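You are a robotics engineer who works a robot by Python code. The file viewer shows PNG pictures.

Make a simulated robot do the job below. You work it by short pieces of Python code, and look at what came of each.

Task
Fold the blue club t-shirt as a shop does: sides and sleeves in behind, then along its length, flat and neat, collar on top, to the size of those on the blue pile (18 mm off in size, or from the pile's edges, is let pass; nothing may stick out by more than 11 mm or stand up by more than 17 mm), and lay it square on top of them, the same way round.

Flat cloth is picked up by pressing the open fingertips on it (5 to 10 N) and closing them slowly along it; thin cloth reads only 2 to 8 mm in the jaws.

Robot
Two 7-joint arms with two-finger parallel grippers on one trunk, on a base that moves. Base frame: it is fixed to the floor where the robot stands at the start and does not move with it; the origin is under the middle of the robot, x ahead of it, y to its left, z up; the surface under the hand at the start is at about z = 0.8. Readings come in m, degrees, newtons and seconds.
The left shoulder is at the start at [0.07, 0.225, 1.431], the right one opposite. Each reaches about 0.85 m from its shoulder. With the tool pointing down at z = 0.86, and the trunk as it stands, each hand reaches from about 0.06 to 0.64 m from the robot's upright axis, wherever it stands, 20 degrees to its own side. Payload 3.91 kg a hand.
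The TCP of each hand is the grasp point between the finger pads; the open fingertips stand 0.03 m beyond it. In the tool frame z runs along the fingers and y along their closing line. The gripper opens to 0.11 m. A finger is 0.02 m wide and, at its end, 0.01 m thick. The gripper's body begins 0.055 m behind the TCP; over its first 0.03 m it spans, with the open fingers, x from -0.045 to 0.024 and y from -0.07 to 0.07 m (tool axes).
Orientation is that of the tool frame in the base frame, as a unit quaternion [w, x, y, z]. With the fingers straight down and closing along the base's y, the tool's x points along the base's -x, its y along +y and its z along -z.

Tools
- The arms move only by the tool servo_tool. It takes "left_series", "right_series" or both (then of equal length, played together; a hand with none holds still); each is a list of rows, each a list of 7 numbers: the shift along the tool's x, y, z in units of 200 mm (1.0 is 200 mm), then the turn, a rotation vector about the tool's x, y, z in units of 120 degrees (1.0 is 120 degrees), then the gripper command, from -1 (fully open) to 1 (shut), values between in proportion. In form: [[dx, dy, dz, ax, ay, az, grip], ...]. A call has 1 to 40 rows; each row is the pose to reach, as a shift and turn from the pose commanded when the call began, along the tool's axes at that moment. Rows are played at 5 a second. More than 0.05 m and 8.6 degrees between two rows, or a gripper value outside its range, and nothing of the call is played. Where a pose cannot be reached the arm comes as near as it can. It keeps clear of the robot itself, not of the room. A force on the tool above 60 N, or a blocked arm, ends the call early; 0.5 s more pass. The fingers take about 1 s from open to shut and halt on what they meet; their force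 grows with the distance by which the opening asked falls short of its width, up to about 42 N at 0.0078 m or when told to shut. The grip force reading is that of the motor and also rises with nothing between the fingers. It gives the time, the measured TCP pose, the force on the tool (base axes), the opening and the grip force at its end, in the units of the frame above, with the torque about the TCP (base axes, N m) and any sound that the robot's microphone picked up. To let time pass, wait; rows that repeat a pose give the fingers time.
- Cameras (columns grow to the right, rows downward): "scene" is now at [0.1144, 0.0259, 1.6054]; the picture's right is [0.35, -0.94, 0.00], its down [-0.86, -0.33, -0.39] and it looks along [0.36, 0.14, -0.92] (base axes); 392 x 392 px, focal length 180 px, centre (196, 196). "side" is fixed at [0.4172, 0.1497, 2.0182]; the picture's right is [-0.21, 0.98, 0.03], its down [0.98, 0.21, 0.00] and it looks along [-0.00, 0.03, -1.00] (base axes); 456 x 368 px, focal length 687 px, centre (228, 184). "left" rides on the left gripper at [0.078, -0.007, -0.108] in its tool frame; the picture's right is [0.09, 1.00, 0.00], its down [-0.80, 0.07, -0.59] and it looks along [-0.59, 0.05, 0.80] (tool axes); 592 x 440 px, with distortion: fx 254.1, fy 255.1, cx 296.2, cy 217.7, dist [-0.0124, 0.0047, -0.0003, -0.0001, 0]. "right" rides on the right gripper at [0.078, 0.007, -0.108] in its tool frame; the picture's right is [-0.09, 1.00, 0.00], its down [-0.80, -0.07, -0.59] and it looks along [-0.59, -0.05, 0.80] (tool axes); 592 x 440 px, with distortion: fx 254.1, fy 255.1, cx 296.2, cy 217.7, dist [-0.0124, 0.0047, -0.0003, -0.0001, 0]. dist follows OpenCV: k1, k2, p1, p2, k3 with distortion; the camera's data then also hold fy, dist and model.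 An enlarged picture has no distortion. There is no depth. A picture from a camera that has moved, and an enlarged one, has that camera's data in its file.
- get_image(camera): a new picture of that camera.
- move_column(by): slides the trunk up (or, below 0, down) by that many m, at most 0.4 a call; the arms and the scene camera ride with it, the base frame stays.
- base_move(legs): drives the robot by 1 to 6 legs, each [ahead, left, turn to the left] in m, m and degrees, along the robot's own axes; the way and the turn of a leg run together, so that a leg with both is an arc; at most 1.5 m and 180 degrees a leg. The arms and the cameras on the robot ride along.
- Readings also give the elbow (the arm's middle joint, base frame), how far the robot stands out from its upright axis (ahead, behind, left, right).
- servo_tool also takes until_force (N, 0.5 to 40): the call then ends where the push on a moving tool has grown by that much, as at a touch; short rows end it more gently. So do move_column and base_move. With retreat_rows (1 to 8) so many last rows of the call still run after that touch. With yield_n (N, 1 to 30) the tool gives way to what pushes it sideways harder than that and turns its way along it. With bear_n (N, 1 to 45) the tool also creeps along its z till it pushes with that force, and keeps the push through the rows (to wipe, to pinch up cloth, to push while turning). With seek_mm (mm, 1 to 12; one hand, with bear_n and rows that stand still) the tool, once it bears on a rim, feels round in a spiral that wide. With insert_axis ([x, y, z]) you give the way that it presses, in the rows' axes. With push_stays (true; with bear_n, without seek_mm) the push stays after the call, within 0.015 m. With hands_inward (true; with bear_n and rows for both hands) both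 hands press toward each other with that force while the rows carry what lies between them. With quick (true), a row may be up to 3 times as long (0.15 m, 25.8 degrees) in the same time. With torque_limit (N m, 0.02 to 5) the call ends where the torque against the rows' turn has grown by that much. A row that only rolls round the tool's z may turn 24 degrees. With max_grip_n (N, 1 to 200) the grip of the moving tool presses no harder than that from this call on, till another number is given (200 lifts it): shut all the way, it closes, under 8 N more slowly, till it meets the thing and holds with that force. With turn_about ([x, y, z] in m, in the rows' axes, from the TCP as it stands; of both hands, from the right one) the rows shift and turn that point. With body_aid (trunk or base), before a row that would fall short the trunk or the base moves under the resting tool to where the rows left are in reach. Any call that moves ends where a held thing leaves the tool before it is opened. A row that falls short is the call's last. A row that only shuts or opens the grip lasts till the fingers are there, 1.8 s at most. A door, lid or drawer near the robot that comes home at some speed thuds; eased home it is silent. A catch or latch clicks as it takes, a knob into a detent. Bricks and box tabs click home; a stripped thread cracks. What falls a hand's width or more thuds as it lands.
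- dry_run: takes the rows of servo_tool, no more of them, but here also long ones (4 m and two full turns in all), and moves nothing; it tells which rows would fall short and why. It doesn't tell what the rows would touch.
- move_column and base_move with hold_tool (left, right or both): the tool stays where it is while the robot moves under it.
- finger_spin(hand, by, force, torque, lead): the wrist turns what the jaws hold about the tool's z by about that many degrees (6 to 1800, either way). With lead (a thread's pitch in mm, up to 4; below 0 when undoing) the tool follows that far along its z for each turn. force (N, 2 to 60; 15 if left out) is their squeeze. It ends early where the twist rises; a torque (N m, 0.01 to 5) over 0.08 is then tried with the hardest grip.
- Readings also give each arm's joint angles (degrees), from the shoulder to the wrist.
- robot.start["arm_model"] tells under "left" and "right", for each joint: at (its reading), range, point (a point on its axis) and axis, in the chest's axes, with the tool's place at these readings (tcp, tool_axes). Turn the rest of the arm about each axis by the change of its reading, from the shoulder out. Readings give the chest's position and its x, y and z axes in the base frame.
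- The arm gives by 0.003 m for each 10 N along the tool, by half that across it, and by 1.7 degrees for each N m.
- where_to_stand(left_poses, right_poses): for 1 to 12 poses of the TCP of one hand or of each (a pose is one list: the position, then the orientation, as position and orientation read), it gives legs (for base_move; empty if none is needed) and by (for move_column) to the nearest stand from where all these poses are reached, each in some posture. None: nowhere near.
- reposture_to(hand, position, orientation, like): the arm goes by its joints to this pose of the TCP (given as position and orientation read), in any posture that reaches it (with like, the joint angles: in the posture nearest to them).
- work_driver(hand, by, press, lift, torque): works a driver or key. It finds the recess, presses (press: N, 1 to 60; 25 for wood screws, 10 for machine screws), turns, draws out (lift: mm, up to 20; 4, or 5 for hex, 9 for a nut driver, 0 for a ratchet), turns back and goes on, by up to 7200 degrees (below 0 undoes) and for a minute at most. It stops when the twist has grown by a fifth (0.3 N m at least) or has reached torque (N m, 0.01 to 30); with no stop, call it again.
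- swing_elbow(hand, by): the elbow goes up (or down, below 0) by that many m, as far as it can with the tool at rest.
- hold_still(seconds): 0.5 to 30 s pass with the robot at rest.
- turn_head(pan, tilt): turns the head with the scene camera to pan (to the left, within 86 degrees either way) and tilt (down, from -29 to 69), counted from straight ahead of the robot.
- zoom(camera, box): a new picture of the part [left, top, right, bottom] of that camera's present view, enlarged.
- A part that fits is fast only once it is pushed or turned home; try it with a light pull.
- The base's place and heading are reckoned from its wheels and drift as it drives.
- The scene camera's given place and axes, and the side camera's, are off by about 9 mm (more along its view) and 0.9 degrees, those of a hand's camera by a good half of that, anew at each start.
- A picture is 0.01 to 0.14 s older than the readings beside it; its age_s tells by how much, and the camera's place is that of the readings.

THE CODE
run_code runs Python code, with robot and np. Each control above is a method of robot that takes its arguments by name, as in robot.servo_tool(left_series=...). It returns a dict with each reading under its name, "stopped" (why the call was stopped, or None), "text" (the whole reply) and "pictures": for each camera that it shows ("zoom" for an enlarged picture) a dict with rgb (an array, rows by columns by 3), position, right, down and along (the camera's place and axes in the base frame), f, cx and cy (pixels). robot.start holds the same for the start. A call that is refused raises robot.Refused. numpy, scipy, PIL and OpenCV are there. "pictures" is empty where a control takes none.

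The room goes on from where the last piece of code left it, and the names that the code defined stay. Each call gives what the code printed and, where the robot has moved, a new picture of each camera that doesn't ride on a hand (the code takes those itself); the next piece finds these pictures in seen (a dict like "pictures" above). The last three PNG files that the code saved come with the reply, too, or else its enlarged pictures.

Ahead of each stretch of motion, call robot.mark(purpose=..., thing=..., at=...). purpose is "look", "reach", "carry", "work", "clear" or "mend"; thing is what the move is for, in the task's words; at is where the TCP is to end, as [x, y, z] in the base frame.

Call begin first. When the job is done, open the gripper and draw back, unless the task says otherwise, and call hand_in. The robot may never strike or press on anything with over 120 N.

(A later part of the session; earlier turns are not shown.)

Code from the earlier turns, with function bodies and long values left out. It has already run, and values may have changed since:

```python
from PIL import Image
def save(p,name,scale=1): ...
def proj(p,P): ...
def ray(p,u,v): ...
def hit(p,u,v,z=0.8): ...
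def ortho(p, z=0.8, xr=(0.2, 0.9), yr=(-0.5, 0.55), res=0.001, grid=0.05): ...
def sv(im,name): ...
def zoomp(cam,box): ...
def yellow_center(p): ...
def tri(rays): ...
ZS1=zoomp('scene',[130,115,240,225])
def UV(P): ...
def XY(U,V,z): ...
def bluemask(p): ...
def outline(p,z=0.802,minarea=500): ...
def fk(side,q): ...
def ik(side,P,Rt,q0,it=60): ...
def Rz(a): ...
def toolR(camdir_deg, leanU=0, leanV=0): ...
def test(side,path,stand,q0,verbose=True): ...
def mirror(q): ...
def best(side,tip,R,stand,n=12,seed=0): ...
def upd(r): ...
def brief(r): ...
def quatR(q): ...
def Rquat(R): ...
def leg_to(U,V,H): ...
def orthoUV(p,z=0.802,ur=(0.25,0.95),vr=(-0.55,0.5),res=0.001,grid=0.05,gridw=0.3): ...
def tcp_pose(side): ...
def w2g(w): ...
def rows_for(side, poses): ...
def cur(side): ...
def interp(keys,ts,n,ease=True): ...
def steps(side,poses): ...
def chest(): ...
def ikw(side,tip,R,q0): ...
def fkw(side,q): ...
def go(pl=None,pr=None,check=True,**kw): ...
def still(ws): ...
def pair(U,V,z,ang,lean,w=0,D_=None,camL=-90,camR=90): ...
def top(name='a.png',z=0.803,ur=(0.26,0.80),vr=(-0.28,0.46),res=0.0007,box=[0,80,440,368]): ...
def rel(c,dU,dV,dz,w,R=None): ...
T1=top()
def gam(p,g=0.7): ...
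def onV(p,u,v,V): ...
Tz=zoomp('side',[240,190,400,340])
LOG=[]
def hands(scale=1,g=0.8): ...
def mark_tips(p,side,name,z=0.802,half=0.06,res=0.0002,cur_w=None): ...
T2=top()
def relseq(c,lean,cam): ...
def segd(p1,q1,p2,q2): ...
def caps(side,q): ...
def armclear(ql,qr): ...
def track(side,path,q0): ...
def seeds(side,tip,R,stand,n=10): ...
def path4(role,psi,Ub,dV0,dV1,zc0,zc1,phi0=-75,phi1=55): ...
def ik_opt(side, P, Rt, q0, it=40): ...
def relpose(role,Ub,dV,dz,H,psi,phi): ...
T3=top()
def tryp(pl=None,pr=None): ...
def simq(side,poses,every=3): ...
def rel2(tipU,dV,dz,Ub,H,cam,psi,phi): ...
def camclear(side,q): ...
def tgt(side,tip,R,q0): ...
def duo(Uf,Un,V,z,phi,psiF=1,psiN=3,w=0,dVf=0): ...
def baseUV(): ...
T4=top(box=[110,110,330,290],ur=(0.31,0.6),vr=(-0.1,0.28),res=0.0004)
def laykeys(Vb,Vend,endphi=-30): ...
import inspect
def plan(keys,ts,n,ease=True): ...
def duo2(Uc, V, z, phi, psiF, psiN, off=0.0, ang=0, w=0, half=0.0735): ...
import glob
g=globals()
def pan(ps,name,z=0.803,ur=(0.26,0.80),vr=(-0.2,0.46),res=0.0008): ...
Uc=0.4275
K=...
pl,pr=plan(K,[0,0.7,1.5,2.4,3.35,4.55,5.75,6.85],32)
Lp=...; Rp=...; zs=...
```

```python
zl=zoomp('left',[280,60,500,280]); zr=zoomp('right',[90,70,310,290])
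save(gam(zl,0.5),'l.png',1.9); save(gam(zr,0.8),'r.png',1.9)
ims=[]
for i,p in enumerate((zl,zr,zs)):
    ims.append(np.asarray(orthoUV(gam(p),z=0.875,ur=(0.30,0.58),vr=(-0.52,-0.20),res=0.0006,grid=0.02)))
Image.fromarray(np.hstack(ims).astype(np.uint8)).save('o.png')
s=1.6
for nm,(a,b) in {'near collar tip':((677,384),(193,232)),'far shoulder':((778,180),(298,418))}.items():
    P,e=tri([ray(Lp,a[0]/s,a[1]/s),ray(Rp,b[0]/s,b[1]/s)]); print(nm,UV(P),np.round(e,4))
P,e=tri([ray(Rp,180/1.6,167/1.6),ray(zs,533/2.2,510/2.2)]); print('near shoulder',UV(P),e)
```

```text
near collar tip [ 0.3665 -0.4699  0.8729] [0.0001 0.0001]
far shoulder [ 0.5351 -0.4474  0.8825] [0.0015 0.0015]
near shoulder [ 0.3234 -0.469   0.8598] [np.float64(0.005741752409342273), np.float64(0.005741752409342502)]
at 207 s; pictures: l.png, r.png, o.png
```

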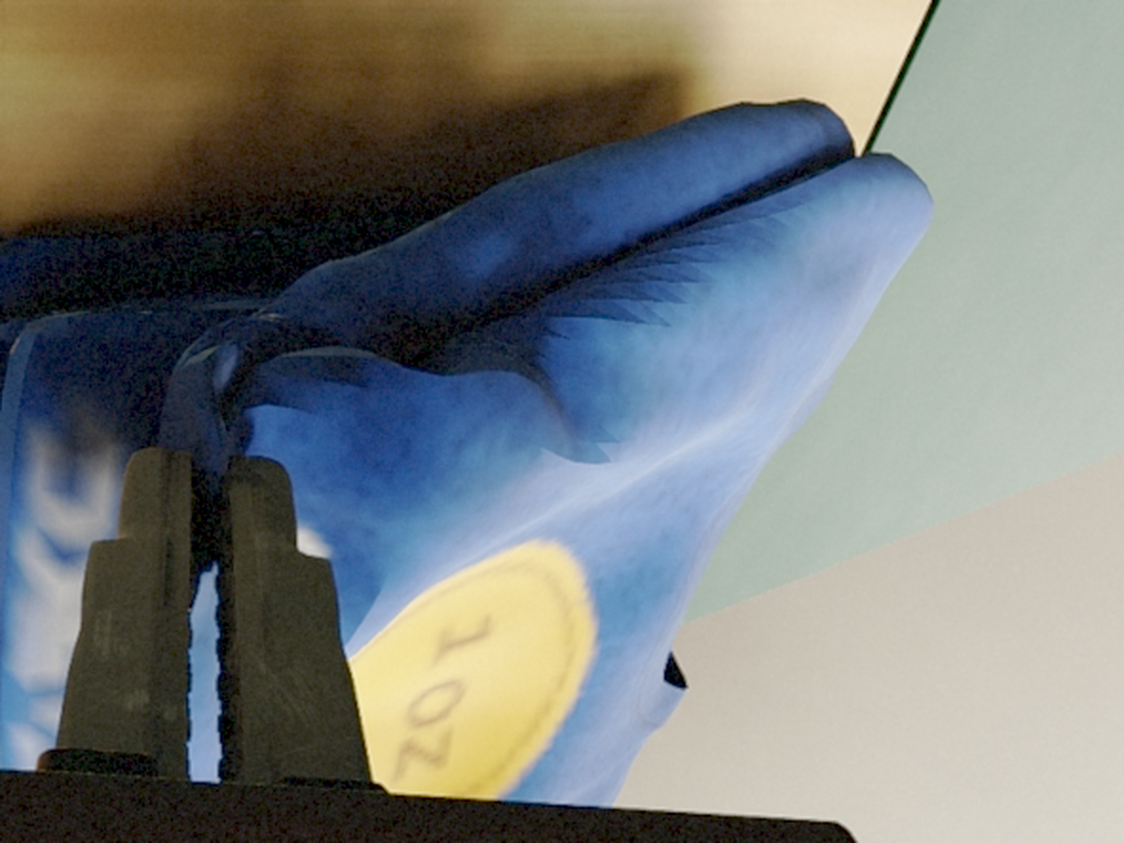

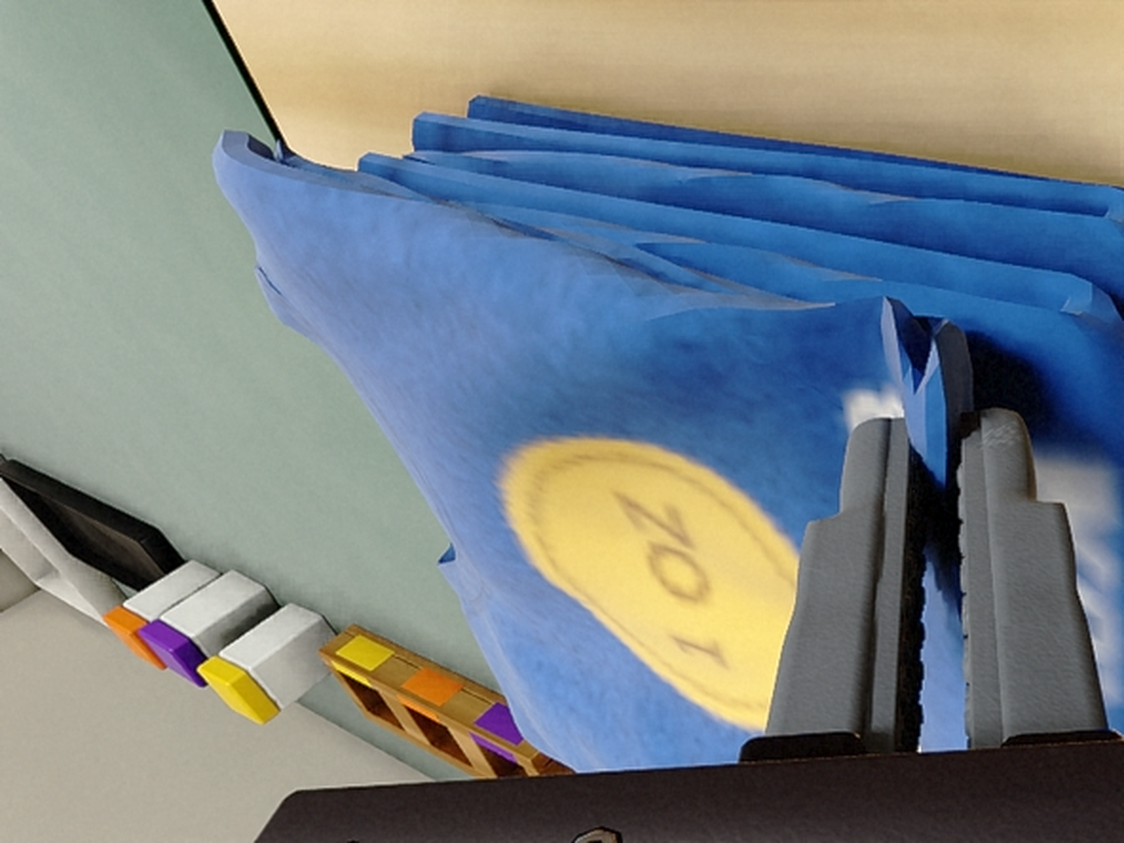

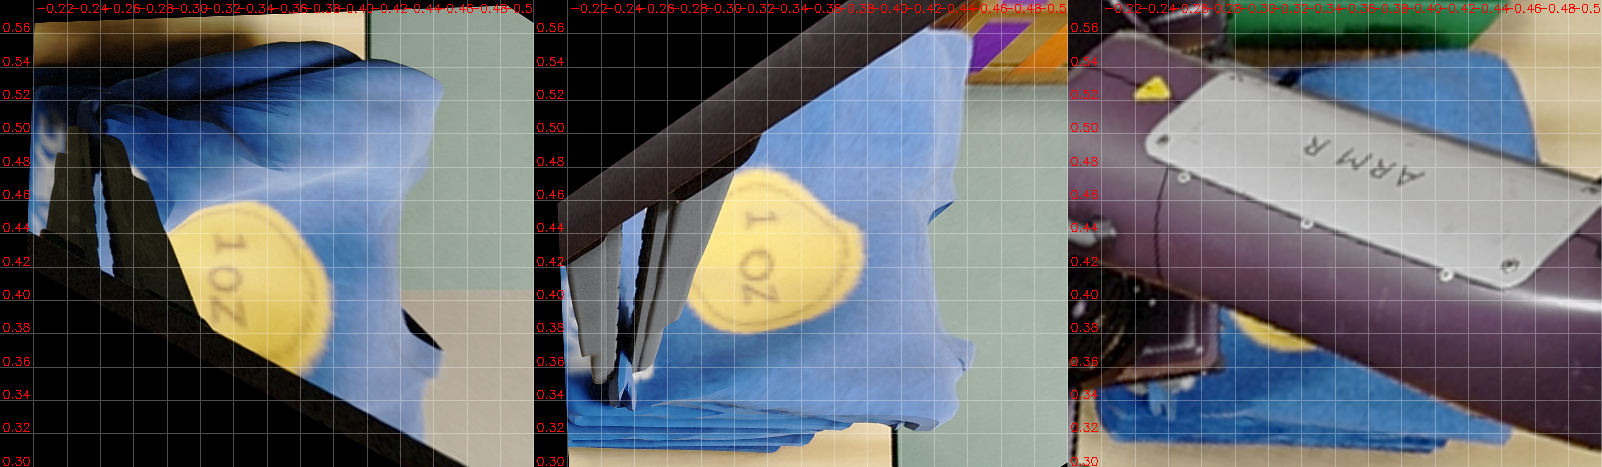

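```python
for i in (12,13,14,15,16,17,18,20,21,22,23):
    st=LOG[i][2]
    out=[]
    for sd in ('left','right'):
        R=quatR(st[sd+'_orientation']); out.append((np.round(UV(R[:,2]),2),np.round(UV(R[:,0]),2),st[sd+'_joint angles']))
    print(i,np.round(UV(np.r_[st['robot x, y, heading'][:2],0])[:2],3),out)
```

```text
12 [0.021 0.13 ] [(array([ 0., -0., -1.]), array([-0.57, -0.82,  0.  ]), [0.9, 13.2, -24.7, 102.4, 59.5, -104.1, 55.8]), (array([ 0.51, -0.39, -0.77]), array([ 0.37,  0.9 , -0.22]), [-3.6, 46.9, -29.5, 133.3, -20.5, -74.1, 146.0])]
13 [0.022 0.13 ] [(array([ 0.01,  0.  , -1.  ]), array([1.  , 0.  , 0.01]), [31.8, 0.1, -15.9, 55.2, -58.3, -81.0, -74.4]), (array([ 0.07,  0.  , -1.  ]), array([-1.  , -0.  , -0.07]), [14.8, -2.4, -27.6, 77.9, -66.9, -84.5, 60.5])]
14 [0.022 0.13 ] [(array([ 0.02,  0.05, -1.  ]), array([1.  , 0.  , 0.02]), [34.5, 0.7, -22.2, 48.5, -52.4, -77.2, -76.3]), (array([ 0.05,  0.05, -1.  ]), array([-1.  ,  0.01, -0.05]), [16.4, -1.3, -28.9, 72.9, -63.7, -78.9, 58.1])]
15 [0.022 0.13 ] [(array([ 0.02,  0.05, -1.  ]), array([1.  , 0.  , 0.02]), [34.2, 0.8, -22.4, 48.5, -52.3, -76.9, -76.2]), (array([ 0.05,  0.05, -1.  ]), array([-1.  ,  0.01, -0.05]), [16.4, -0.7, -29.7, 72.8, -63.1, -78.4, 58.1])]
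16 [0.022 0.351] [(array([ 0.1 , -0.45, -0.88]), array([0.99, 0.04, 0.09]), [24.3, 5.7, -19.8, 74.4, -50.5, -58.5, -73.8]), (array([ 0.14, -0.45, -0.88]), array([-0.99, -0.06, -0.13]), [20.9, 8.4, -44.3, 89.6, -59.0, -98.7, 64.5])]
17 [0.022 0.351] [(array([ 0.04, -0.47, -0.88]), array([1.  , 0.02, 0.03]), [11.9, 17.4, -20.2, 66.0, -42.4, -35.1, -87.3]), (array([ 0.07, -0.47, -0.88]), array([-1.  , -0.03, -0.06]), [30.8, -6.4, -80.9, 53.9, -36.0, -80.0, 75.1])]
18 [0.022 0.351] [(array([ 0.03, -0.33, -0.94]), array([1.  , 0.01, 0.03]), [11.2, 19.2, -16.6, 76.6, -54.6, -50.0, -76.4]), (array([ 0.07, -0.32, -0.95]), array([-1.  , -0.02, -0.07]), [23.1, -2.1, -66.9, 69.7, -35.4, -86.2, 64.8])]
20 [0.015 0.225] [(array([ 0.01,  0.1 , -0.99]), array([ 1.  , -0.01,  0.01]), [37.9, -1.6, -22.6, 44.3, -55.8, -80.0, -72.1]), (array([ 0.09,  0.1 , -0.99]), array([-1.  ,  0.01, -0.09]), [11.3, -2.8, -20.4, 78.3, -64.1, -80.9, 50.5])]
21 [0.015 0.225] [(array([ 0.03,  0.11, -0.99]), array([1.  , 0.01, 0.03]), [39.3, -1.2, -28.2, 39.0, -49.5, -74.4, -74.8]), (array([ 0.07,  0.11, -0.99]), array([-1.  ,  0.01, -0.07]), [13.6, -0.2, -25.6, 72.6, -58.1, -75.1, 48.4])]
22 [0.015 0.225] [(array([ 0.02,  0.11, -0.99]), array([1.  , 0.  , 0.02]), [38.7, -0.9, -28.3, 39.3, -49.8, -73.7, -74.6]), (array([ 0.07,  0.11, -0.99]), array([-1.  ,  0.01, -0.07]), [13.5, 0.2, -26.2, 72.7, -57.3, -74.8, 48.1])]
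23 [0.015 0.225] [(array([ 0.18, -0.67, -0.72]), array([0.98, 0.12, 0.13]), [28.0, 0.3, -19.5, 87.9, -51.9, -60.3, -63.9]), (array([ 0.24, -0.66, -0.71]), array([-0.97, -0.16, -0.18]), [113.0, -1.1, -130.6, 109.8, -80.6, -18.6, 159.4])]
at 207 s; pictures: none, as the robot has not moved
```

```python
Uc=0.4275
K=[duo2(Uc,-0.242,0.881,-30,0,5,0.0,90)]
pl,pr=plan(K,[0,1],2,ease=False)
a=duo2(Uc,-0.242,0.881,-30,0,5,0.0,90,w=0.018)
pl+= [a[0]]*2; pr+=[a[1]]*2
K2=[a,duo2(Uc,-0.222,0.888,-28,0,5,0,90,w=0.02),duo2(Uc,-0.208,0.905,-25,0,5,0,90,w=0.022),duo2(Uc,-0.215,0.96,-22,0,5,0,90,w=0.028),duo2(Uc,-0.235,1.0,-22,0,5,0,90,w=0.03)]
pl2=interp([k[0] for k in K2],[0,1,1.8,3,4],12); pr2=interp([k[1] for k in K2],[0,1,1.8,3,4],12)
if tryp(pl+pl2,pr+pr2):
    robot.mark(purpose='clear',thing='folded blue club t-shirt on the blue pile',at=[float(x) for x in pr2[-1][0]-0.03*pr2[-1][1][:,2]])
    r=go(pl+pl2,pr+pr2)
    Lp,Rp=hands(1.6)
    zs=zoomp('scene',[190,120,330,260]); save(gam(zs),'s.png',2.2)
```

```text
L steps [0.019 1.382]
R steps [0.019 1.382]
every row is in reach
t 211.1 stopped None
l tipUV [ 0.5014 -0.2358  1.0005] F [-0.5, -3.1, -3.2] w 0.0286 gf 0.2 q [27.6, 19.1, -25.1, 84.6, -80.5, -49.9, -40.6]
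r tipUV [ 0.3538 -0.2346  1.0003] F [-1.8, -1.7, 1.7] w 0.0286 gf 0.1 q [87.8, -8.4, -120.2, 90.9, -78.6, -16.4, 156.9]
base [0.0181, -0.0037, -22.4] chest [0.0252, -0.0039, 1.4396]
at 211 s; pictures: scene, side, l.png, r.png, s.png
```

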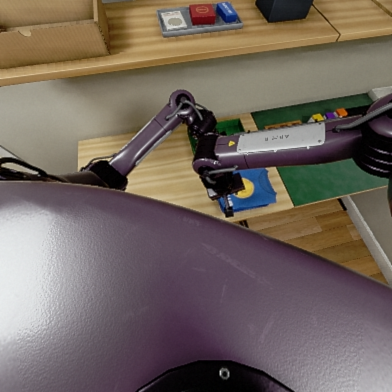

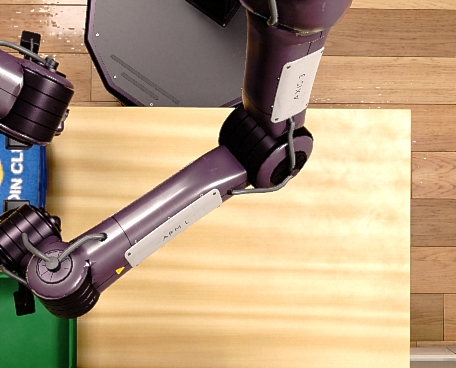

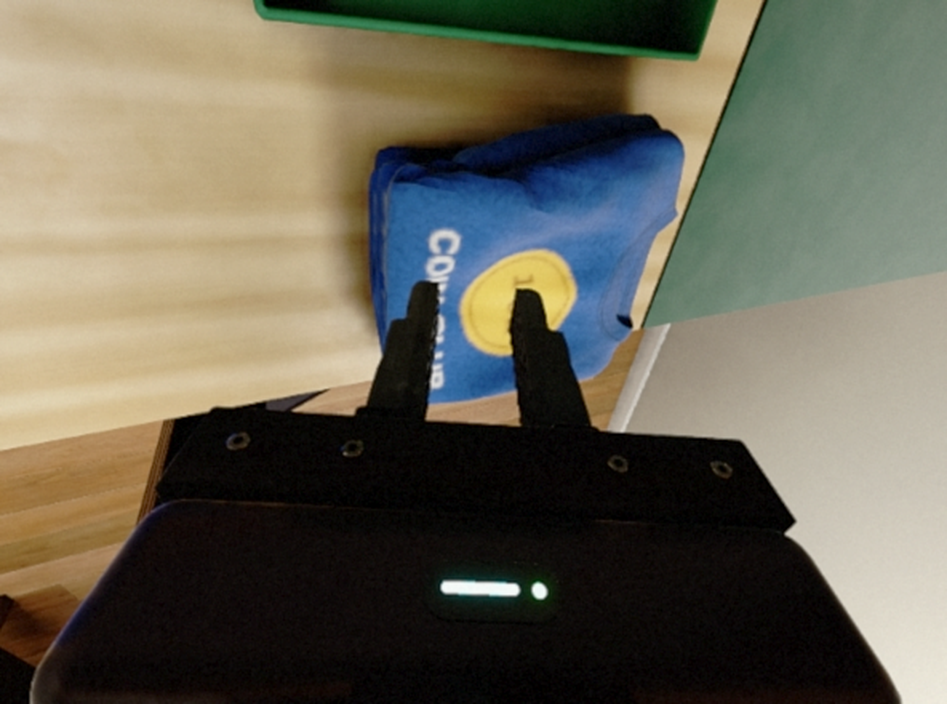

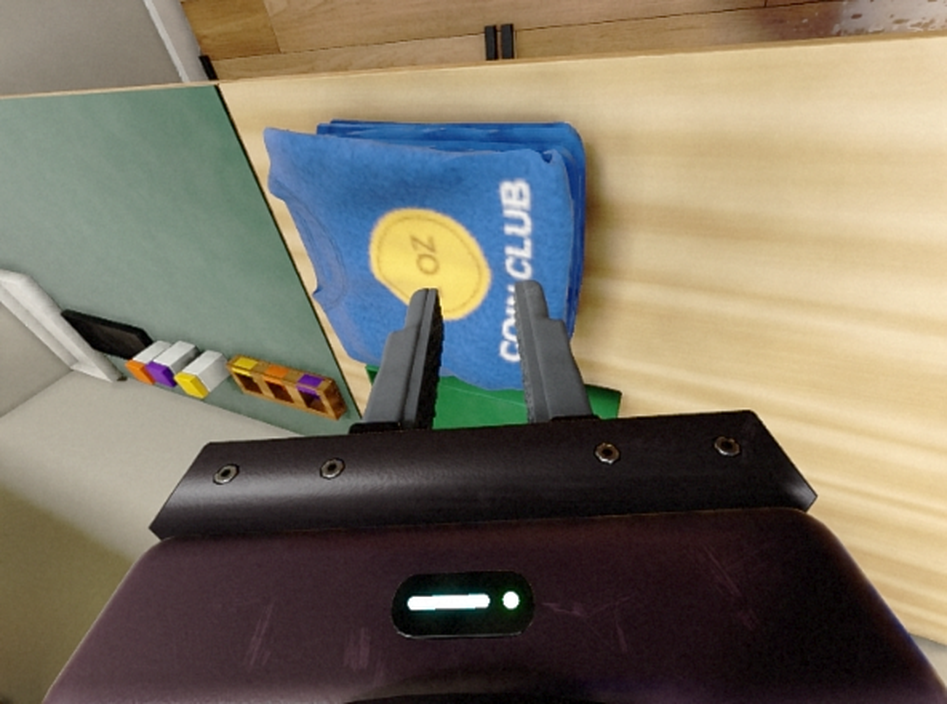

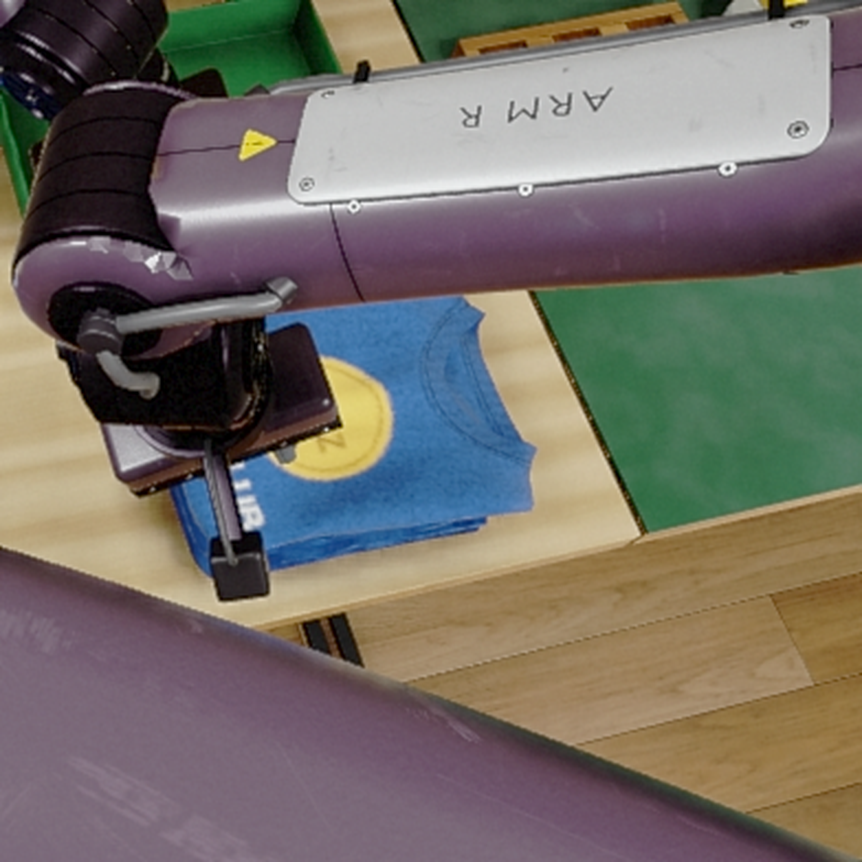

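```python
zl=zoomp('left',[200,50,460,270]); zr=zoomp('right',[140,55,400,275])
save(gam(zl,0.6),'l.png',1.9); save(gam(zr,0.9),'r.png',1.9)
ims=[]
for i,p in enumerate((zl,zr,zs)):
    ims.append(np.asarray(orthoUV(gam(p),z=0.877,ur=(0.30,0.58),vr=(-0.51,-0.19),res=0.0006,grid=0.02)))
Image.fromarray(np.hstack(ims).astype(np.uint8)).save('o.png')
A1L,A1R,A1S=zl,zr,zs
```

```text
at 211 s; pictures: l.png, r.png, o.png
```

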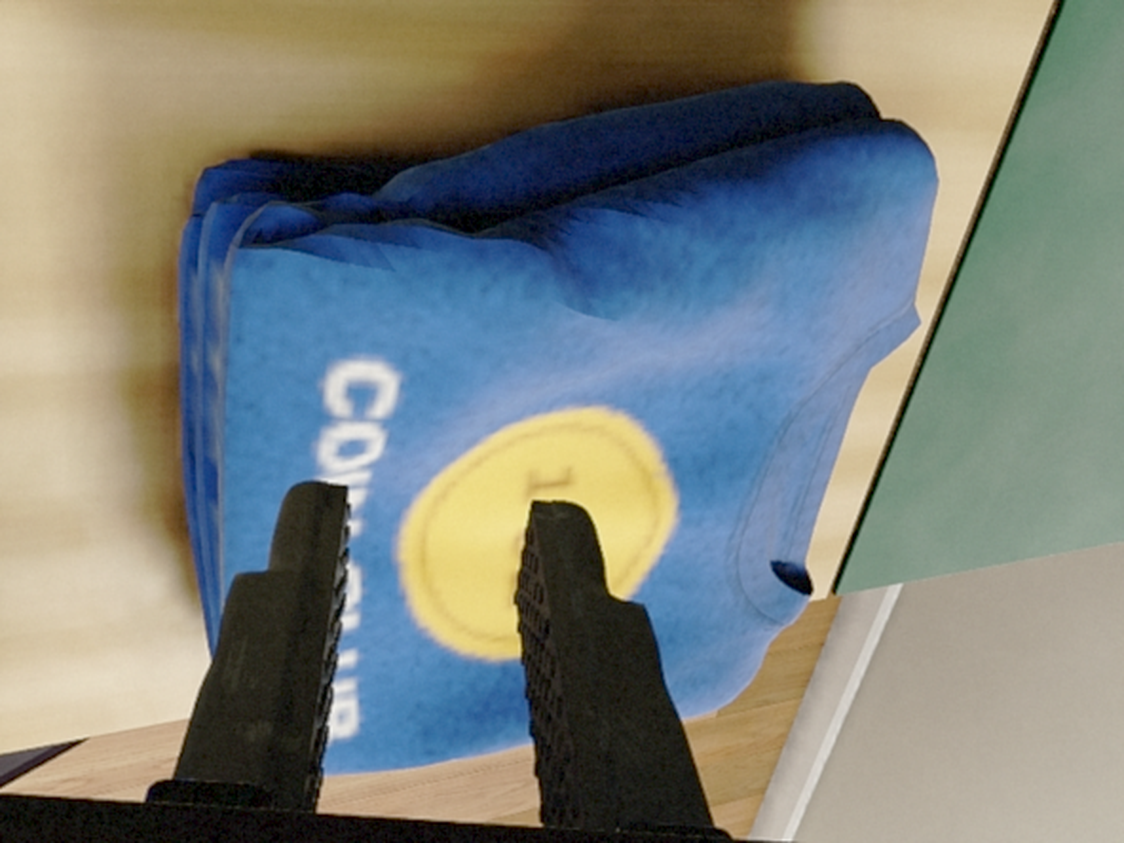

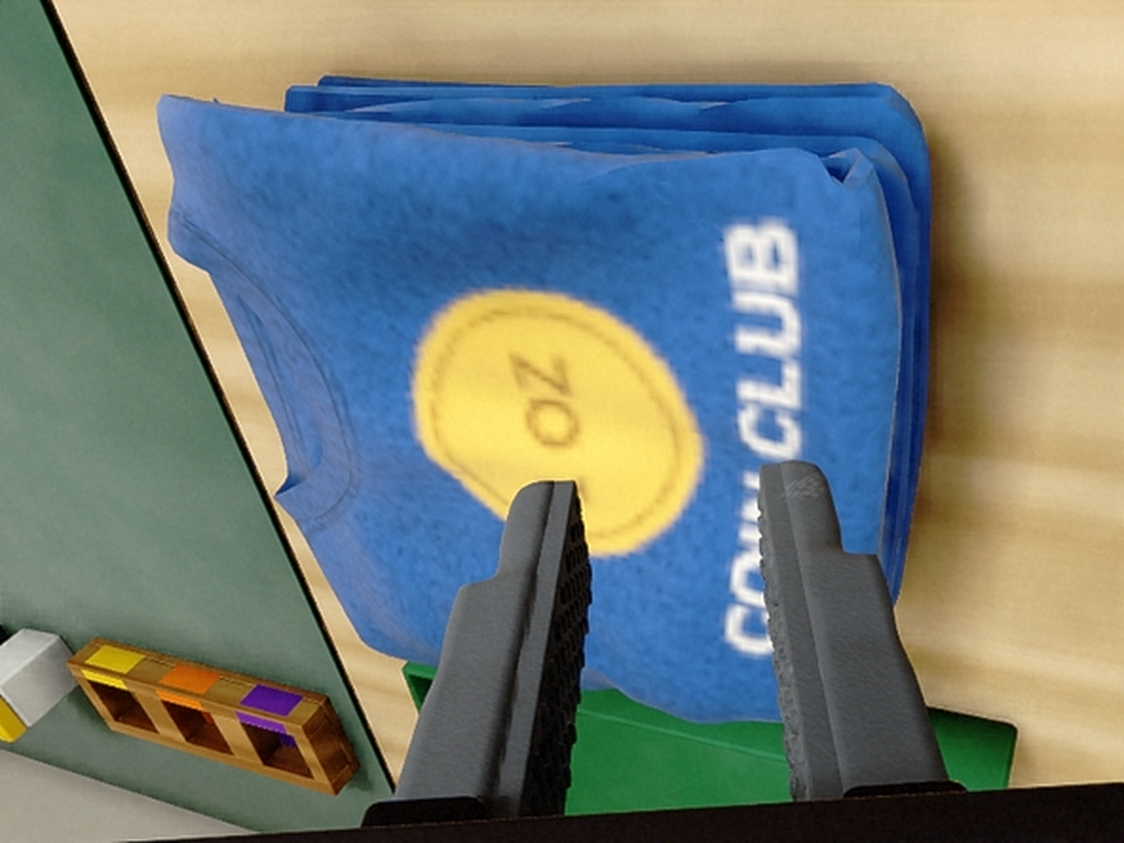

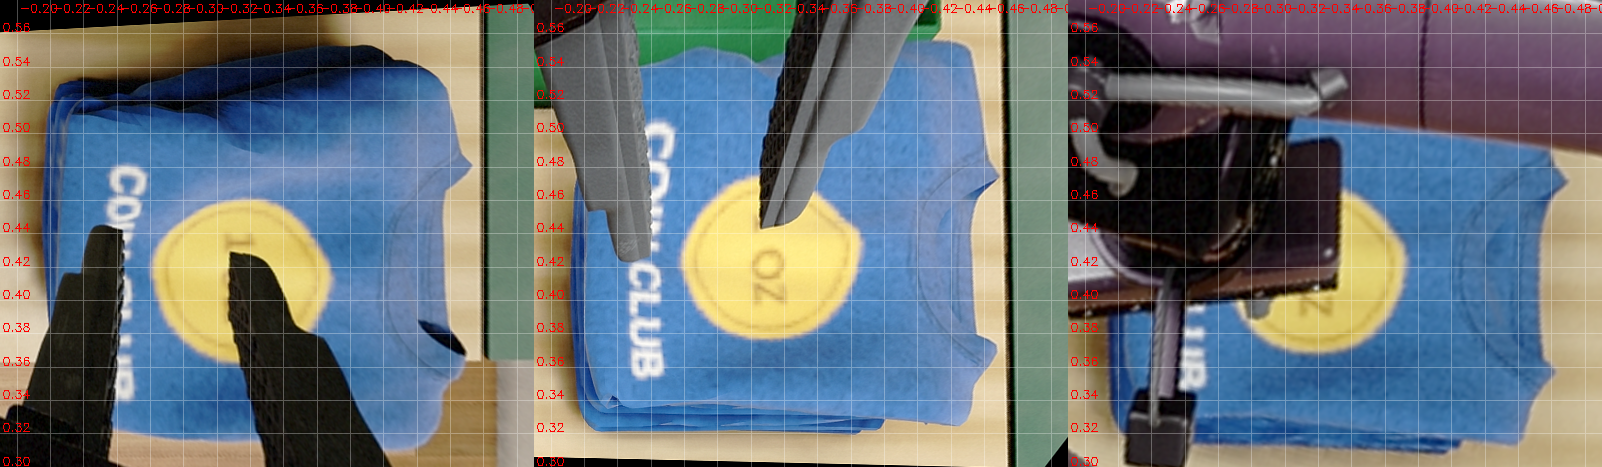

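```python
s=1.9
for nm,(a,b,c) in {'far tip':((920,320),(274,494),(485,315)),'near tip':((812,593),(168,238),(536,449)),'near sh':((730,702),(160,98),(533,510))}.items():
    P,e=tri([ray(zl,a[0]/s,a[1]/s),ray(zr,b[0]/s,b[1]/s),ray(zs,c[0]/2.2,c[1]/2.2)]); print(nm,UV(P),np.round(e,4))
    P,e=tri([ray(zl,a[0]/s,a[1]/s),ray(zr,b[0]/s,b[1]/s)]); print('   hands only',UV(P),np.round(e,4))
S=robot.get_image(camera='scene')['pictures']['scene']
print('wall',UV(hit(S,755/2.2,435/2.2,0)),UV(hit(S,855/2.2,600/2.2,0)))
def rp(U0,cam,Ub,dV,dz,H,psi,phi):
    tip=XY(U0-Ub,-dV,-dz); R=toolR(cam,psi,phi); Rc=Rz(12.05+H)
    return Rc.T@(tip-0.03*R[:,2])-np.array([0.007,0,0]),Rc.T@R
qL0=[31.8,0.1,-15.9,55.2,-58.3,-81,-74.4]; qR0=[14.8,-2.4,-27.6,77.9,-66.9,-84.5,60.5]
for H in (-34.5,-45):
  for dz in (0.50,0.57):
    for phi in (15,30,45):
      for dV in (0.0,0.08,0.16):
        a=ik_opt('left',*rp(0.52,0,0.02,dV,dz,H,0,phi),qL0); b=ik_opt('right',*rp(0.345,180,0.02,dV,dz,H,3,phi),qR0)
        print(H,dz,phi,dV,'L',np.round(a[0]),round(a[1],3),round(a[3]),'R',np.round(b[0]),round(b[1],3),round(b[3]),'clr',round(armclear(a[0],b[0]),3))
```

```text
far tip [ 0.479  -0.4894  0.8641] [0.0025 0.0071 0.0073]
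   hands only [ 0.4798 -0.4792  0.869 ] [0.0011 0.0011]
near tip [ 0.3641 -0.4792  0.8704] [0.0029 0.0082 0.0078]
   hands only [ 0.3687 -0.468   0.877 ] [0.0004 0.0004]
near sh [ 0.3173 -0.4496  0.8783] [0.0063 0.0089 0.01  ]
   hands only [ 0.3232 -0.4359  0.8856] [0.0008 0.0008]
wall [ 0.4305 -1.5934  0.    ] [-0.2576 -1.5935  0.    ]
-34.5 0.5 15 0.0 L [  -1.   11.   -6.   97.   -1. -104. -139.] 0.0 11 R [ -5. -13. -46.  86. -18. -86.  29.] 0.0 -5 clr 0.028
-34.5 0.5 15 0.08 L [   9.    8.  -17.   86.    4. -105. -135.] 0.0 10 R [ -8. -12. -38.  92.   4. -90.  -1.] 0.0 -4 clr 0.043
-34.5 0.5 15 0.16 L [  21.    2.  -23.   72.    5. -103. -131.] 0.0 10 R [ -6. -12. -32.  93.  28. -93. -31.] 0.0 -4 clr 0.049
-34.5 0.5 30 0.0 L [   8.   17.  -21.   87.   -1. -112. -130.] 0.0 3 R [ 50.   3. -93.  81. -55. -15. 120.] 0.0 11 clr 0.036
-34.5 0.5 30 0.08 L [  20.   10.  -29.   74.    5. -112. -129.] 0.0 3 R [ -0. -21.  -9.  78. -82. -82.  59.] 0.005 -13 clr 0.05
-34.5 0.5 30 0.16 L [  31.   -0.  -33.   55.    5. -109. -126.] 0.0 6 R [  3. -21.   3.  78. -82. -86.  49.] 0.016 -13 clr 0.059
-34.5 0.5 45 0.0 L [  15.   17.  -28.   75.  -10. -113. -118.] 0.018 2 R [ 50.   9. -96.  79. -45.   3. 115.] 0.0 17 clr 0.043
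-34.5 0.5 45 0.08 L [  29.    5.  -35.   54.   -7. -113. -116.] 0.017 2 R [  2. -21.  -0.  70. -82. -72.  52.] 0.02 -13 clr 0.059
-34.5 0.5 45 0.16 L [  45.  -10.  -37.   24.   -4. -108. -116.] 0.0 -2 R [ 26. -21.  33.  38. -82. -92.  34.] 0.045 -13 clr 0.047
-34.5 0.57 15 0.0 L [   1.   11.   -4.   83.  -23.  -93. -120.] 0.0 19 R [ 29.  -6. -75.  65. -59. -48.  97.] 0.0 2 clr 0.05
-34.5 0.57 15 0.08 L [  11.    7.  -13.   73.  -22.  -93. -113.] 0.0 15 R [ 45.   4. -91.  72. -58. -28. 111.] 0.0 12 clr 0.068
-34.5 0.57 15 0.16 L [ 29.   2. -20.  49. -47. -87. -83.] 0.0 10 R [ 54.  12. -98.  76. -55. -17. 111.] 0.0 20 clr 0.082
-34.5 0.57 30 0.0 L [  10.   15.  -22.   73.   -6. -101. -123.] 0.0 14 R [ 41.   0. -91.  67. -51. -16. 106.] 0.0 8 clr 0.058
-34.5 0.57 30 0.08 L [  21.    7.  -27.   59.   -8. -101. -117.] 0.0 14 R [ 48.  10. -95.  72. -50.  -7. 107.] 0.0 18 clr 0.065
-34.5 0.57 30 0.16 L [  38.   -5.  -30.   32.  -16.  -94. -106.] 0.0 3 R [ 54.  17. -99.  72. -49.   2. 105.] 0.0 25 clr 0.079
-34.5 0.57 45 0.0 L [  21.   12.  -35.   57.   -3. -108. -119.] 0.0 7 R [ 43.   4. -96.  63. -43.   6. 104.] 0.0 12 clr 0.062
-34.5 0.57 45 0.08 L [  34.   -1.  -37.   33.   -9. -103. -112.] 0.0 7 R [ 49.  11. -99.  65. -42.  15. 103.] 0.0 19 clr 0.072
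-34.5 0.57 45 0.16 L [  44.  -12.  -39.   16.   -0.  -97. -117.] 0.025 -4 R [ 17. -13.  13.  44. -82. -71.  39.] 0.0 -5 clr 0.061
-45 0.5 15 0.0 L [ -11.   11.    7.  104.    1. -103. -142.] 0.0 12 R [ -3. -18. -53.  79. -17. -86.  25.] 0.0 -10 clr 0.023
-45 0.5 15 0.08 L [  -0.   11.   -4.   95.    4. -105. -136.] 0.0 10 R [ -5. -16. -43.  84.  -6. -90.   5.] 0.0 -8 clr 0.041
-45 0.5 15 0.16 L [  12.    8.  -13.   83.    8. -105. -133.] 0.0 10 R [ -3. -16. -35.  86.  11. -93. -20.] 0.0 -8 clr 0.046
-45 0.5 30 0.0 L [  -4.   20.   -7.   95.    1. -112. -131.] 0.0 3 R [ 48.  -8. -93.  71. -60. -14. 113.] 0.0 0 clr 0.035
-45 0.5 30 0.08 L [   8.   15.  -15.   84.    0. -113. -125.] 0.003 2 R [  7. -21. -21.  66. -82. -77.  63.] 0.003 -13 clr 0.047
-45 0.5 30 0.16 L [  22.    9.  -23.   69.    5. -113. -125.] 0.0 2 R [ 11. -21.  -8.  64. -82. -82.  51.] 0.013 -13 clr 0.058
-45 0.5 45 0.0 L [   2.   22.  -15.   86.   -9. -113. -118.] 0.019 2 R [ 49.  -4. -96.  68. -52.   5. 108.] 0.0 4 clr 0.043
-45 0.5 45 0.08 L [  16.   15.  -22.   70.  -10. -113. -114.] 0.024 2 R [ 12. -21. -12.  54. -82. -67.  54.] 0.016 -13 clr 0.053
-45 0.5 45 0.16 L [  35.    3.  -30.   42.   -0. -113. -118.] 0.015 2 R [ 29. -21.  13.  30. -82. -80.  40.] 0.026 -13 clr 0.052
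-45 0.57 15 0.0 L [  -9.   10.   10.   91.  -22.  -93. -122.] 0.0 18 R [ 16. -16. -63.  58. -49. -63.  67.] 0.0 -8 clr 0.045
-45 0.57 15 0.08 L [   1.    9.   -1.   82.  -16.  -94. -119.] 0.0 17 R [ 37.  -7. -81.  60. -63. -37.  94.] 0.0 1 clr 0.06
-45 0.57 15 0.16 L [  15.    7.   -6.   68.  -31.  -93. -100.] 0.0 15 R [ 50.  -0. -93.  63. -61. -20. 100.] 0.0 8 clr 0.082
-45 0.57 30 0.0 L [  -2.   18.   -9.   82.   -5. -102. -124.] 0.0 13 R [ 37. -11. -87.  55. -56. -19.  94.] 0.0 -3 clr 0.056
-45 0.57 30 0.08 L [  11.   13.  -18.   70.    0. -103. -123.] 0.0 12 R [ 48.  -4. -96.  59. -55.  -5. 100.] 0.0 4 clr 0.058
-45 0.57 30 0.16 L [  25.    6.  -20.   53.  -10. -100. -112.] 0.0 14 R [  54.    2. -100.   59.  -54.    5.   98.] 0.0 10 clr 0.072
-45 0.57 45 0.0 L [   9.   19.  -23.   68.   -0. -110. -121.] 0.0 5 R [  43.  -10. -100.   50.  -48.   11.   98.] 0.0 -2 clr 0.06
-45 0.57 45 0.08 L [  22.   11.  -29.   52.    0. -108. -119.] 0.0 7 R [  50.   -4. -104.   51.  -47.   20.   99.] 0.0 4 clr 0.063
-45 0.57 45 0.16 L [  44.   -4.  -30.   14.   -4.  -97. -113.] 0.0 4 R [  54.   -1. -105.   46.  -51.   29.   93.] 0.0 7 clr 0.071
at 211 s; pictures: none, as the robot has not moved
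```

```python
Ub,Vb=baseUV()
# test the arm path as it will be after the drive (shifted by the drive's length)
dVb=-0.355-Vb
K=[duo(0.515,0.342,-0.55-dVb,0.985,5,0,4,w=0.05),duo(0.522,0.336,-0.495-dVb,0.935,40,0,3,w=0.06),duo(0.522,0.336,-0.44-dVb,0.872,40,0,3,w=0.06)]
pl,pr=plan(K,[0,1,2.2,3],24)
ok=tryp(pl,pr)
ql=simq('left',pl,6); qr=simq('right',pr,6); print([round(armclear(a,b),3) for a,b in zip(ql,qr)][::3])
print(leg_to(0.017,-0.355,-22.4))
```

```text
L steps [0.015 4.054]
R steps [0.015 4.056]
left hand would fall short: row 15, 16, 17, 18, 19, 20, 21, 22, 23, 24 (row 15: joint 3, 5 at its end (1 is at the shoulder); short by 0.006 m and 3.0 degrees; another posture of the arm reaches the last pose; with body_aid the robot looks for a place from which the rows are in reach)
l 6 [ 59.  25. -70.  72. -82. -27. -16.] 0.0
l 12 [  79.    2. -117.   46.  -82.    7.   -9.] 0.0001
l 18 [  71.  -13. -145.   28.  -82.   26.  -12.] 0.0133
l 24 [  62.  -12. -145.   20.  -80.   23.  -15.] 0.0131
r 6 [  86.    5. -116.   97.  -65.  -12.  146.] 0.0
r 12 [  79.   19. -115.   96.  -47.   -1.  131.] 0.0
r 18 [  67.   20. -114.   84.  -34.   16.  119.] 0.0002
r 24 [  60.   11. -116.   73.  -30.   14.  118.] 0.0001
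[np.float64(0.06), np.float64(0.069), np.float64(0.079), np.float64(0.085), np.float64(0.08), np.float64(0.057), np.float64(0.06), np.float64(0.061)]
[0.19669312570385925, -0.28660003317482957, 0.0]
at 211 s; pictures: scene, side
```

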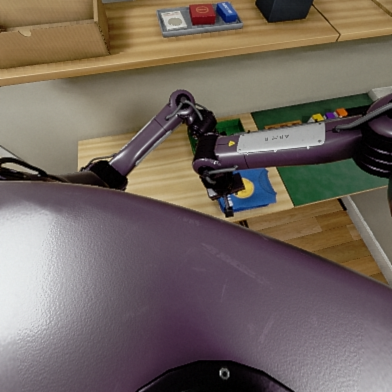

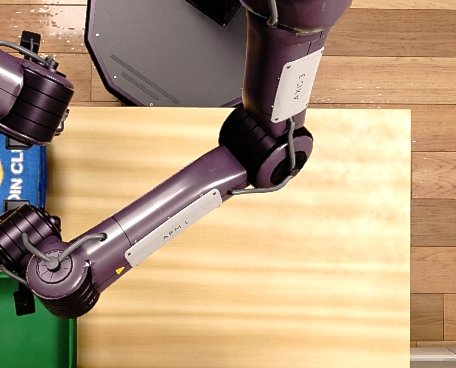

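```python
for z in (0.0,0.03): print('foot tip',z,UV(hit(Rp,490/1.6,25/1.6,z)),UV(hit(Rp,506/1.6,25/1.6,z)), 'scene',UV(hit(zs,310/2.2,640/2.2,z)),UV(hit(zs,350/2.2,665/2.2,z)))
p=zoomp('side',[60,0,300,130]); save(gam(p),'a.png',2)
im=orthoUV(gam(p),z=0.12,ur=(-0.15,0.40),vr=(-0.4,0.4),res=0.001,grid=0.05); sv(im,'b.png')
S=robot.get_image(camera='scene')['pictures']['scene']
im=orthoUV(gam(S),z=0.0,ur=(-0.4,0.6),vr=(-1.5,0.0),res=0.0015,grid=0.1); sv(im,'c.png')
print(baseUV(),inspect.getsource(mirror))
```

```text
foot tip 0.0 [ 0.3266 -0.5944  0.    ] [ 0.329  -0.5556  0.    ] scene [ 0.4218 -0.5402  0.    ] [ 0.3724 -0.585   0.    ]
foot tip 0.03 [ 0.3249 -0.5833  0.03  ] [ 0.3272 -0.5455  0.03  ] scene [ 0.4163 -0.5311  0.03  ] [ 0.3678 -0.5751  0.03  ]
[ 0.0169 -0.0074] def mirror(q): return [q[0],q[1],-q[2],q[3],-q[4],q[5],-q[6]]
at 211 s; pictures: a.png, b.png, c.png
```

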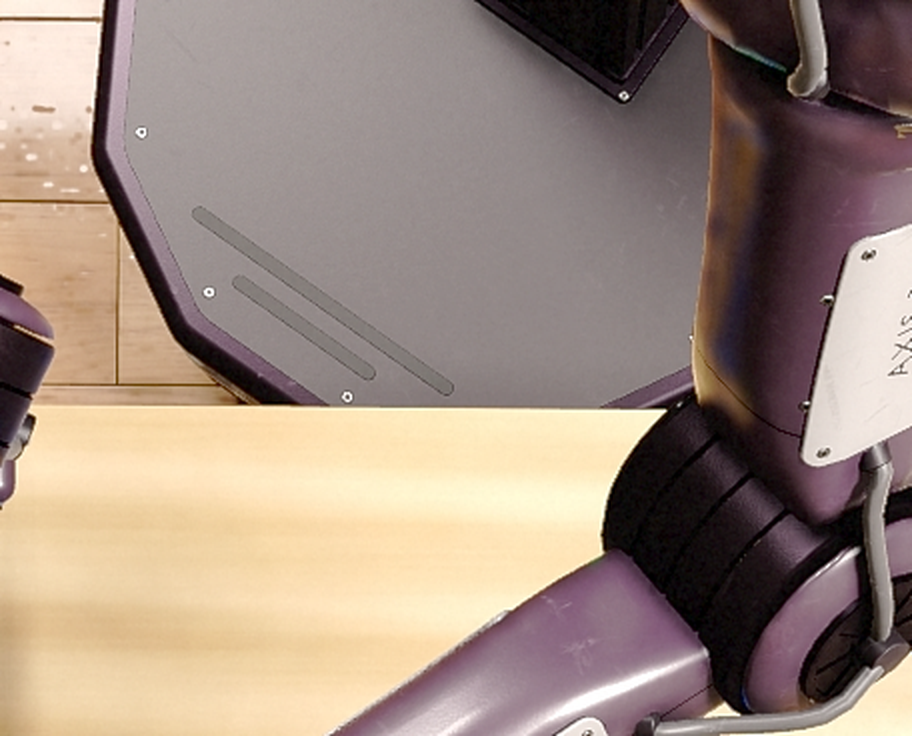

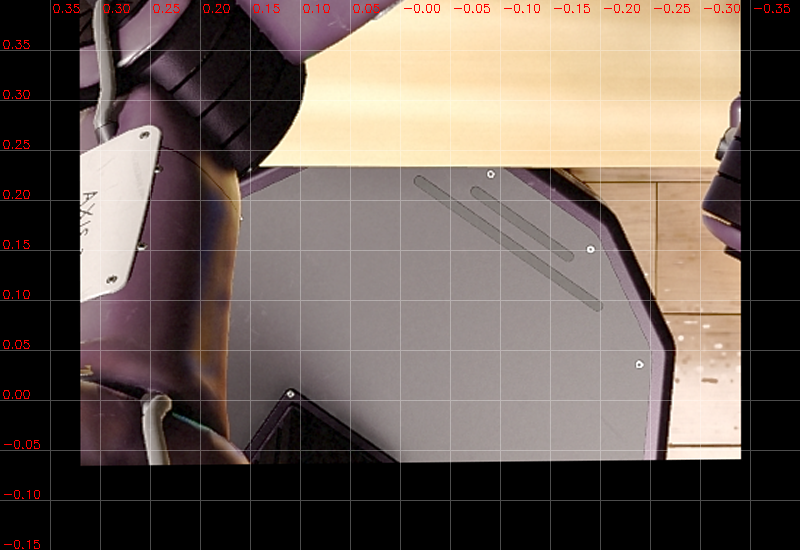

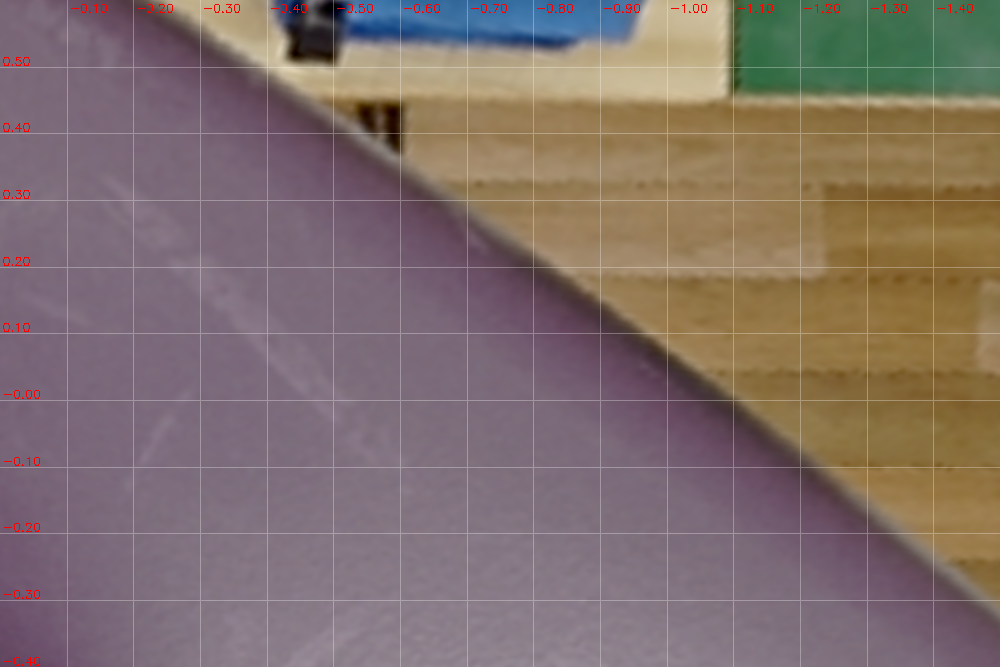

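```python
HM=12.05+34.5
def duoM(Uf,Un,V,z,phi,psiF=1,psiN=3,w=0,dVf=0,dzf=0):
    # returns (left=near, right=far)
    return ((XY(Un,V,z),toolR(180,psiN,phi),w),(XY(Uf,V+dVf,z+dzf),toolR(0,psiF,phi),w))
qN0=mirror(qR0); qF0=mirror(qL0)
for dz,phi,dV in [(0.45,25,0.24),(0.45,35,0.26),(0.50,45,0.24),(0.57,45,0.24),(0.57,45,0.30),(0.57,40,0.27),(0.48,25,0.33),(0.48,10,0.28),(0.52,0,0.22),(0.55,0,0.22)]:
    a=ik_opt('left',*rp(0.336,180,0.012,-dV,dz,34.5,3,phi),qN0); b=ik_opt('right',*rp(0.522,0,0.012,-dV,dz,34.5,2,phi),qF0)
    print(dz,phi,dV,'Lnear',np.round(a[0]),round(a[1],3),round(a[3]),'Rfar',np.round(b[0]),round(b[1],3),round(b[3]),'clr',round(armclear(a[0],b[0]),3),'cam',round(camclear('left',a[0]),3))
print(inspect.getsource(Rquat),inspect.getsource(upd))
```

```text
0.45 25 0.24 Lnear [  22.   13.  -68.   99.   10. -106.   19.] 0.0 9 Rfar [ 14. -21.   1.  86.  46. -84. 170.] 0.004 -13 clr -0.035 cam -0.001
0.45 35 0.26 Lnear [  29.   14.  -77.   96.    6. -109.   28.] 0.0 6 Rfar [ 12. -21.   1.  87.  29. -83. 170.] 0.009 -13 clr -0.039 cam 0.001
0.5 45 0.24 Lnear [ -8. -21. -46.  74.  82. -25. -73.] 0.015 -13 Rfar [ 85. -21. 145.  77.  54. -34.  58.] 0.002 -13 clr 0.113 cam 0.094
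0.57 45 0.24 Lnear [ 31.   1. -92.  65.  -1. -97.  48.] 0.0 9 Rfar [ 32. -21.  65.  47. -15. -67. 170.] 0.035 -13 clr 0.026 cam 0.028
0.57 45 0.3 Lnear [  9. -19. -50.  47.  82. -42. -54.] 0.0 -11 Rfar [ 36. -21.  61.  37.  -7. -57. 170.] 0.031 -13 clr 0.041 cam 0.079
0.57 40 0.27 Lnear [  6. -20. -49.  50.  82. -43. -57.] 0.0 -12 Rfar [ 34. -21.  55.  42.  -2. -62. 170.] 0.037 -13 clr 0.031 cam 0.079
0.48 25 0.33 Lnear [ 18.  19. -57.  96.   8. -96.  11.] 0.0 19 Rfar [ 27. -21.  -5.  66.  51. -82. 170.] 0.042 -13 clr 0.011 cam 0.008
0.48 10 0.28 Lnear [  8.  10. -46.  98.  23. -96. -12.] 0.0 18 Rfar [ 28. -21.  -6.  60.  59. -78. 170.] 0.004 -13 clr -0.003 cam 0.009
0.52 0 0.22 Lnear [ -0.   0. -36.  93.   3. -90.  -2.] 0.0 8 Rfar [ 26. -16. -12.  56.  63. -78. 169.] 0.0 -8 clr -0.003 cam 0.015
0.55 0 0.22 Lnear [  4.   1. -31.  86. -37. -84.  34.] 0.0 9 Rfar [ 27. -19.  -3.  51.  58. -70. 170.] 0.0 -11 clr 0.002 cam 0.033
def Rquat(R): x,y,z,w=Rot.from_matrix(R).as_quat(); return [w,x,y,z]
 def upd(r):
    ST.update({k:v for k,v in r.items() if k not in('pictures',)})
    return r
at 211 s; pictures: none, as the robot has not moved
```

```python
import itertools
My=np.diag([1,-1,1.]); qt=np.array(qL0,float); pL,RL,_,_=fk('left',qt)
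res=[]
for sg in itertools.product((1,-1),repeat=7):
    for o in (0,90,-90,180):
        q=qt*np.array(sg); q[6]+=o
        p,R,_,_=fk('right',q); e=np.linalg.norm(p-(My@pL+np.array([0,-0.0064,0])))+np.linalg.norm(R[:,2]-My@RL[:,2])*0.2+np.linalg.norm(R[:,0]-My@RL[:,0])*0.2
        res.append((round(e,4),sg,o))
res.sort(); print(res[:3])
sg,o=res[0][1:]
def mir(q):
    q=np.array(q,float)*np.array(sg); q[6]=(q[6]+o+180)%360-180; return q
qN0=mir(qR0); qF0=mir(qL0); print(qN0,qF0)
for dz,phi,dV in [(0.45,25,0.24),(0.45,35,0.26),(0.50,45,0.24),(0.57,45,0.24),(0.57,45,0.30),(0.57,40,0.27),(0.48,25,0.33),(0.48,10,0.28),(0.52,0,0.22),(0.55,0,0.22)]:
    a=ik_opt('left',*rp(0.336,180,0.012,-dV,dz,34.5,3,phi),qN0); b=ik_opt('right',*rp(0.522,0,0.012,-dV,dz,34.5,2,phi),qF0)
    print(dz,phi,dV,'Lnear',np.round(a[0]),round(a[1],3),round(a[3]),'Rfar',np.round(b[0]),round(b[1],3),round(b[3]),'clr',round(armclear(a[0],b[0]),3),'cam',round(camclear('left',a[0]),3))
```

```text
[(np.float64(0.0039), (1, 1, 1, 1, 1, 1, 1), 0), (np.float64(0.0071), (1, -1, 1, 1, 1, 1, 1), 0), (np.float64(0.1109), (1, 1, 1, 1, 1, 1, -1), 180)]
[ 14.8  -2.4 -27.6  77.9 -66.9 -84.5  60.5] [ 31.8   0.1 -15.9  55.2 -58.3 -81.  -74.4]
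0.45 25 0.24 Lnear [  23.   13.  -69.   99.   11. -106.   19.] 0.0 9 Rfar [ 70.  38. -96.  86. -45. -11. -14.] 0.0 39 clr 0.088 cam -0.001
0.45 35 0.26 Lnear [  29.   14.  -77.   96.    6. -109.   28.] 0.0 6 Rfar [ 60.  41. -87.  87. -36. -12. -24.] 0.0 48 clr 0.088 cam 0.001
0.5 45 0.24 Lnear [  33.    6.  -88.   80.   -0. -108.   43.] 0.0 7 Rfar [ 44.  44. -80.  83. -20.  -4. -38.] 0.0 52 clr 0.088 cam 0.014
0.57 45 0.24 Lnear [ 31.   1. -92.  65.  -1. -97.  48.] 0.0 9 Rfar [ 39.  36. -80.  68. -16.   1. -45.] 0.0 44 clr 0.088 cam 0.028
0.57 45 0.3 Lnear [ 32.   8. -89.  69.  -1. -94.  45.] 0.0 16 Rfar [ 45.  26. -85.  58. -16.   2. -40.] 0.0 34 clr 0.088 cam 0.029
0.57 40 0.27 Lnear [ 30.   8. -85.  71.  -3. -94.  45.] 0.0 16 Rfar [ 45.  30. -85.  64. -20.  -3. -40.] 0.0 38 clr 0.088 cam 0.03
0.48 25 0.33 Lnear [ 18.  19. -56.  96.   7. -96.  12.] 0.0 19 Rfar [ 66.  19. -93.  62. -45. -10. -19.] 0.0 27 clr 0.088 cam 0.008
0.48 10 0.28 Lnear [  8.  10. -45.  98.  21. -96. -10.] 0.0 18 Rfar [  75.   14. -105.   60.  -57.   -4.   -8.] 0.0 22 clr 0.088 cam 0.008
0.52 0 0.22 Lnear [ -0.   0. -36.  93.   6. -90.  -4.] 0.0 8 Rfar [ 30.   2. -16.  58. -59. -81. -74.] 0.0 10 clr 0.088 cam 0.015
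0.55 0 0.22 Lnear [  4.   2. -31.  85. -40. -84.  37.] 0.0 10 Rfar [ 34.   5. -27.  51. -58. -70. -68.] 0.0 13 clr 0.088 cam 0.035
at 211 s; pictures: none, as the robot has not moved
```

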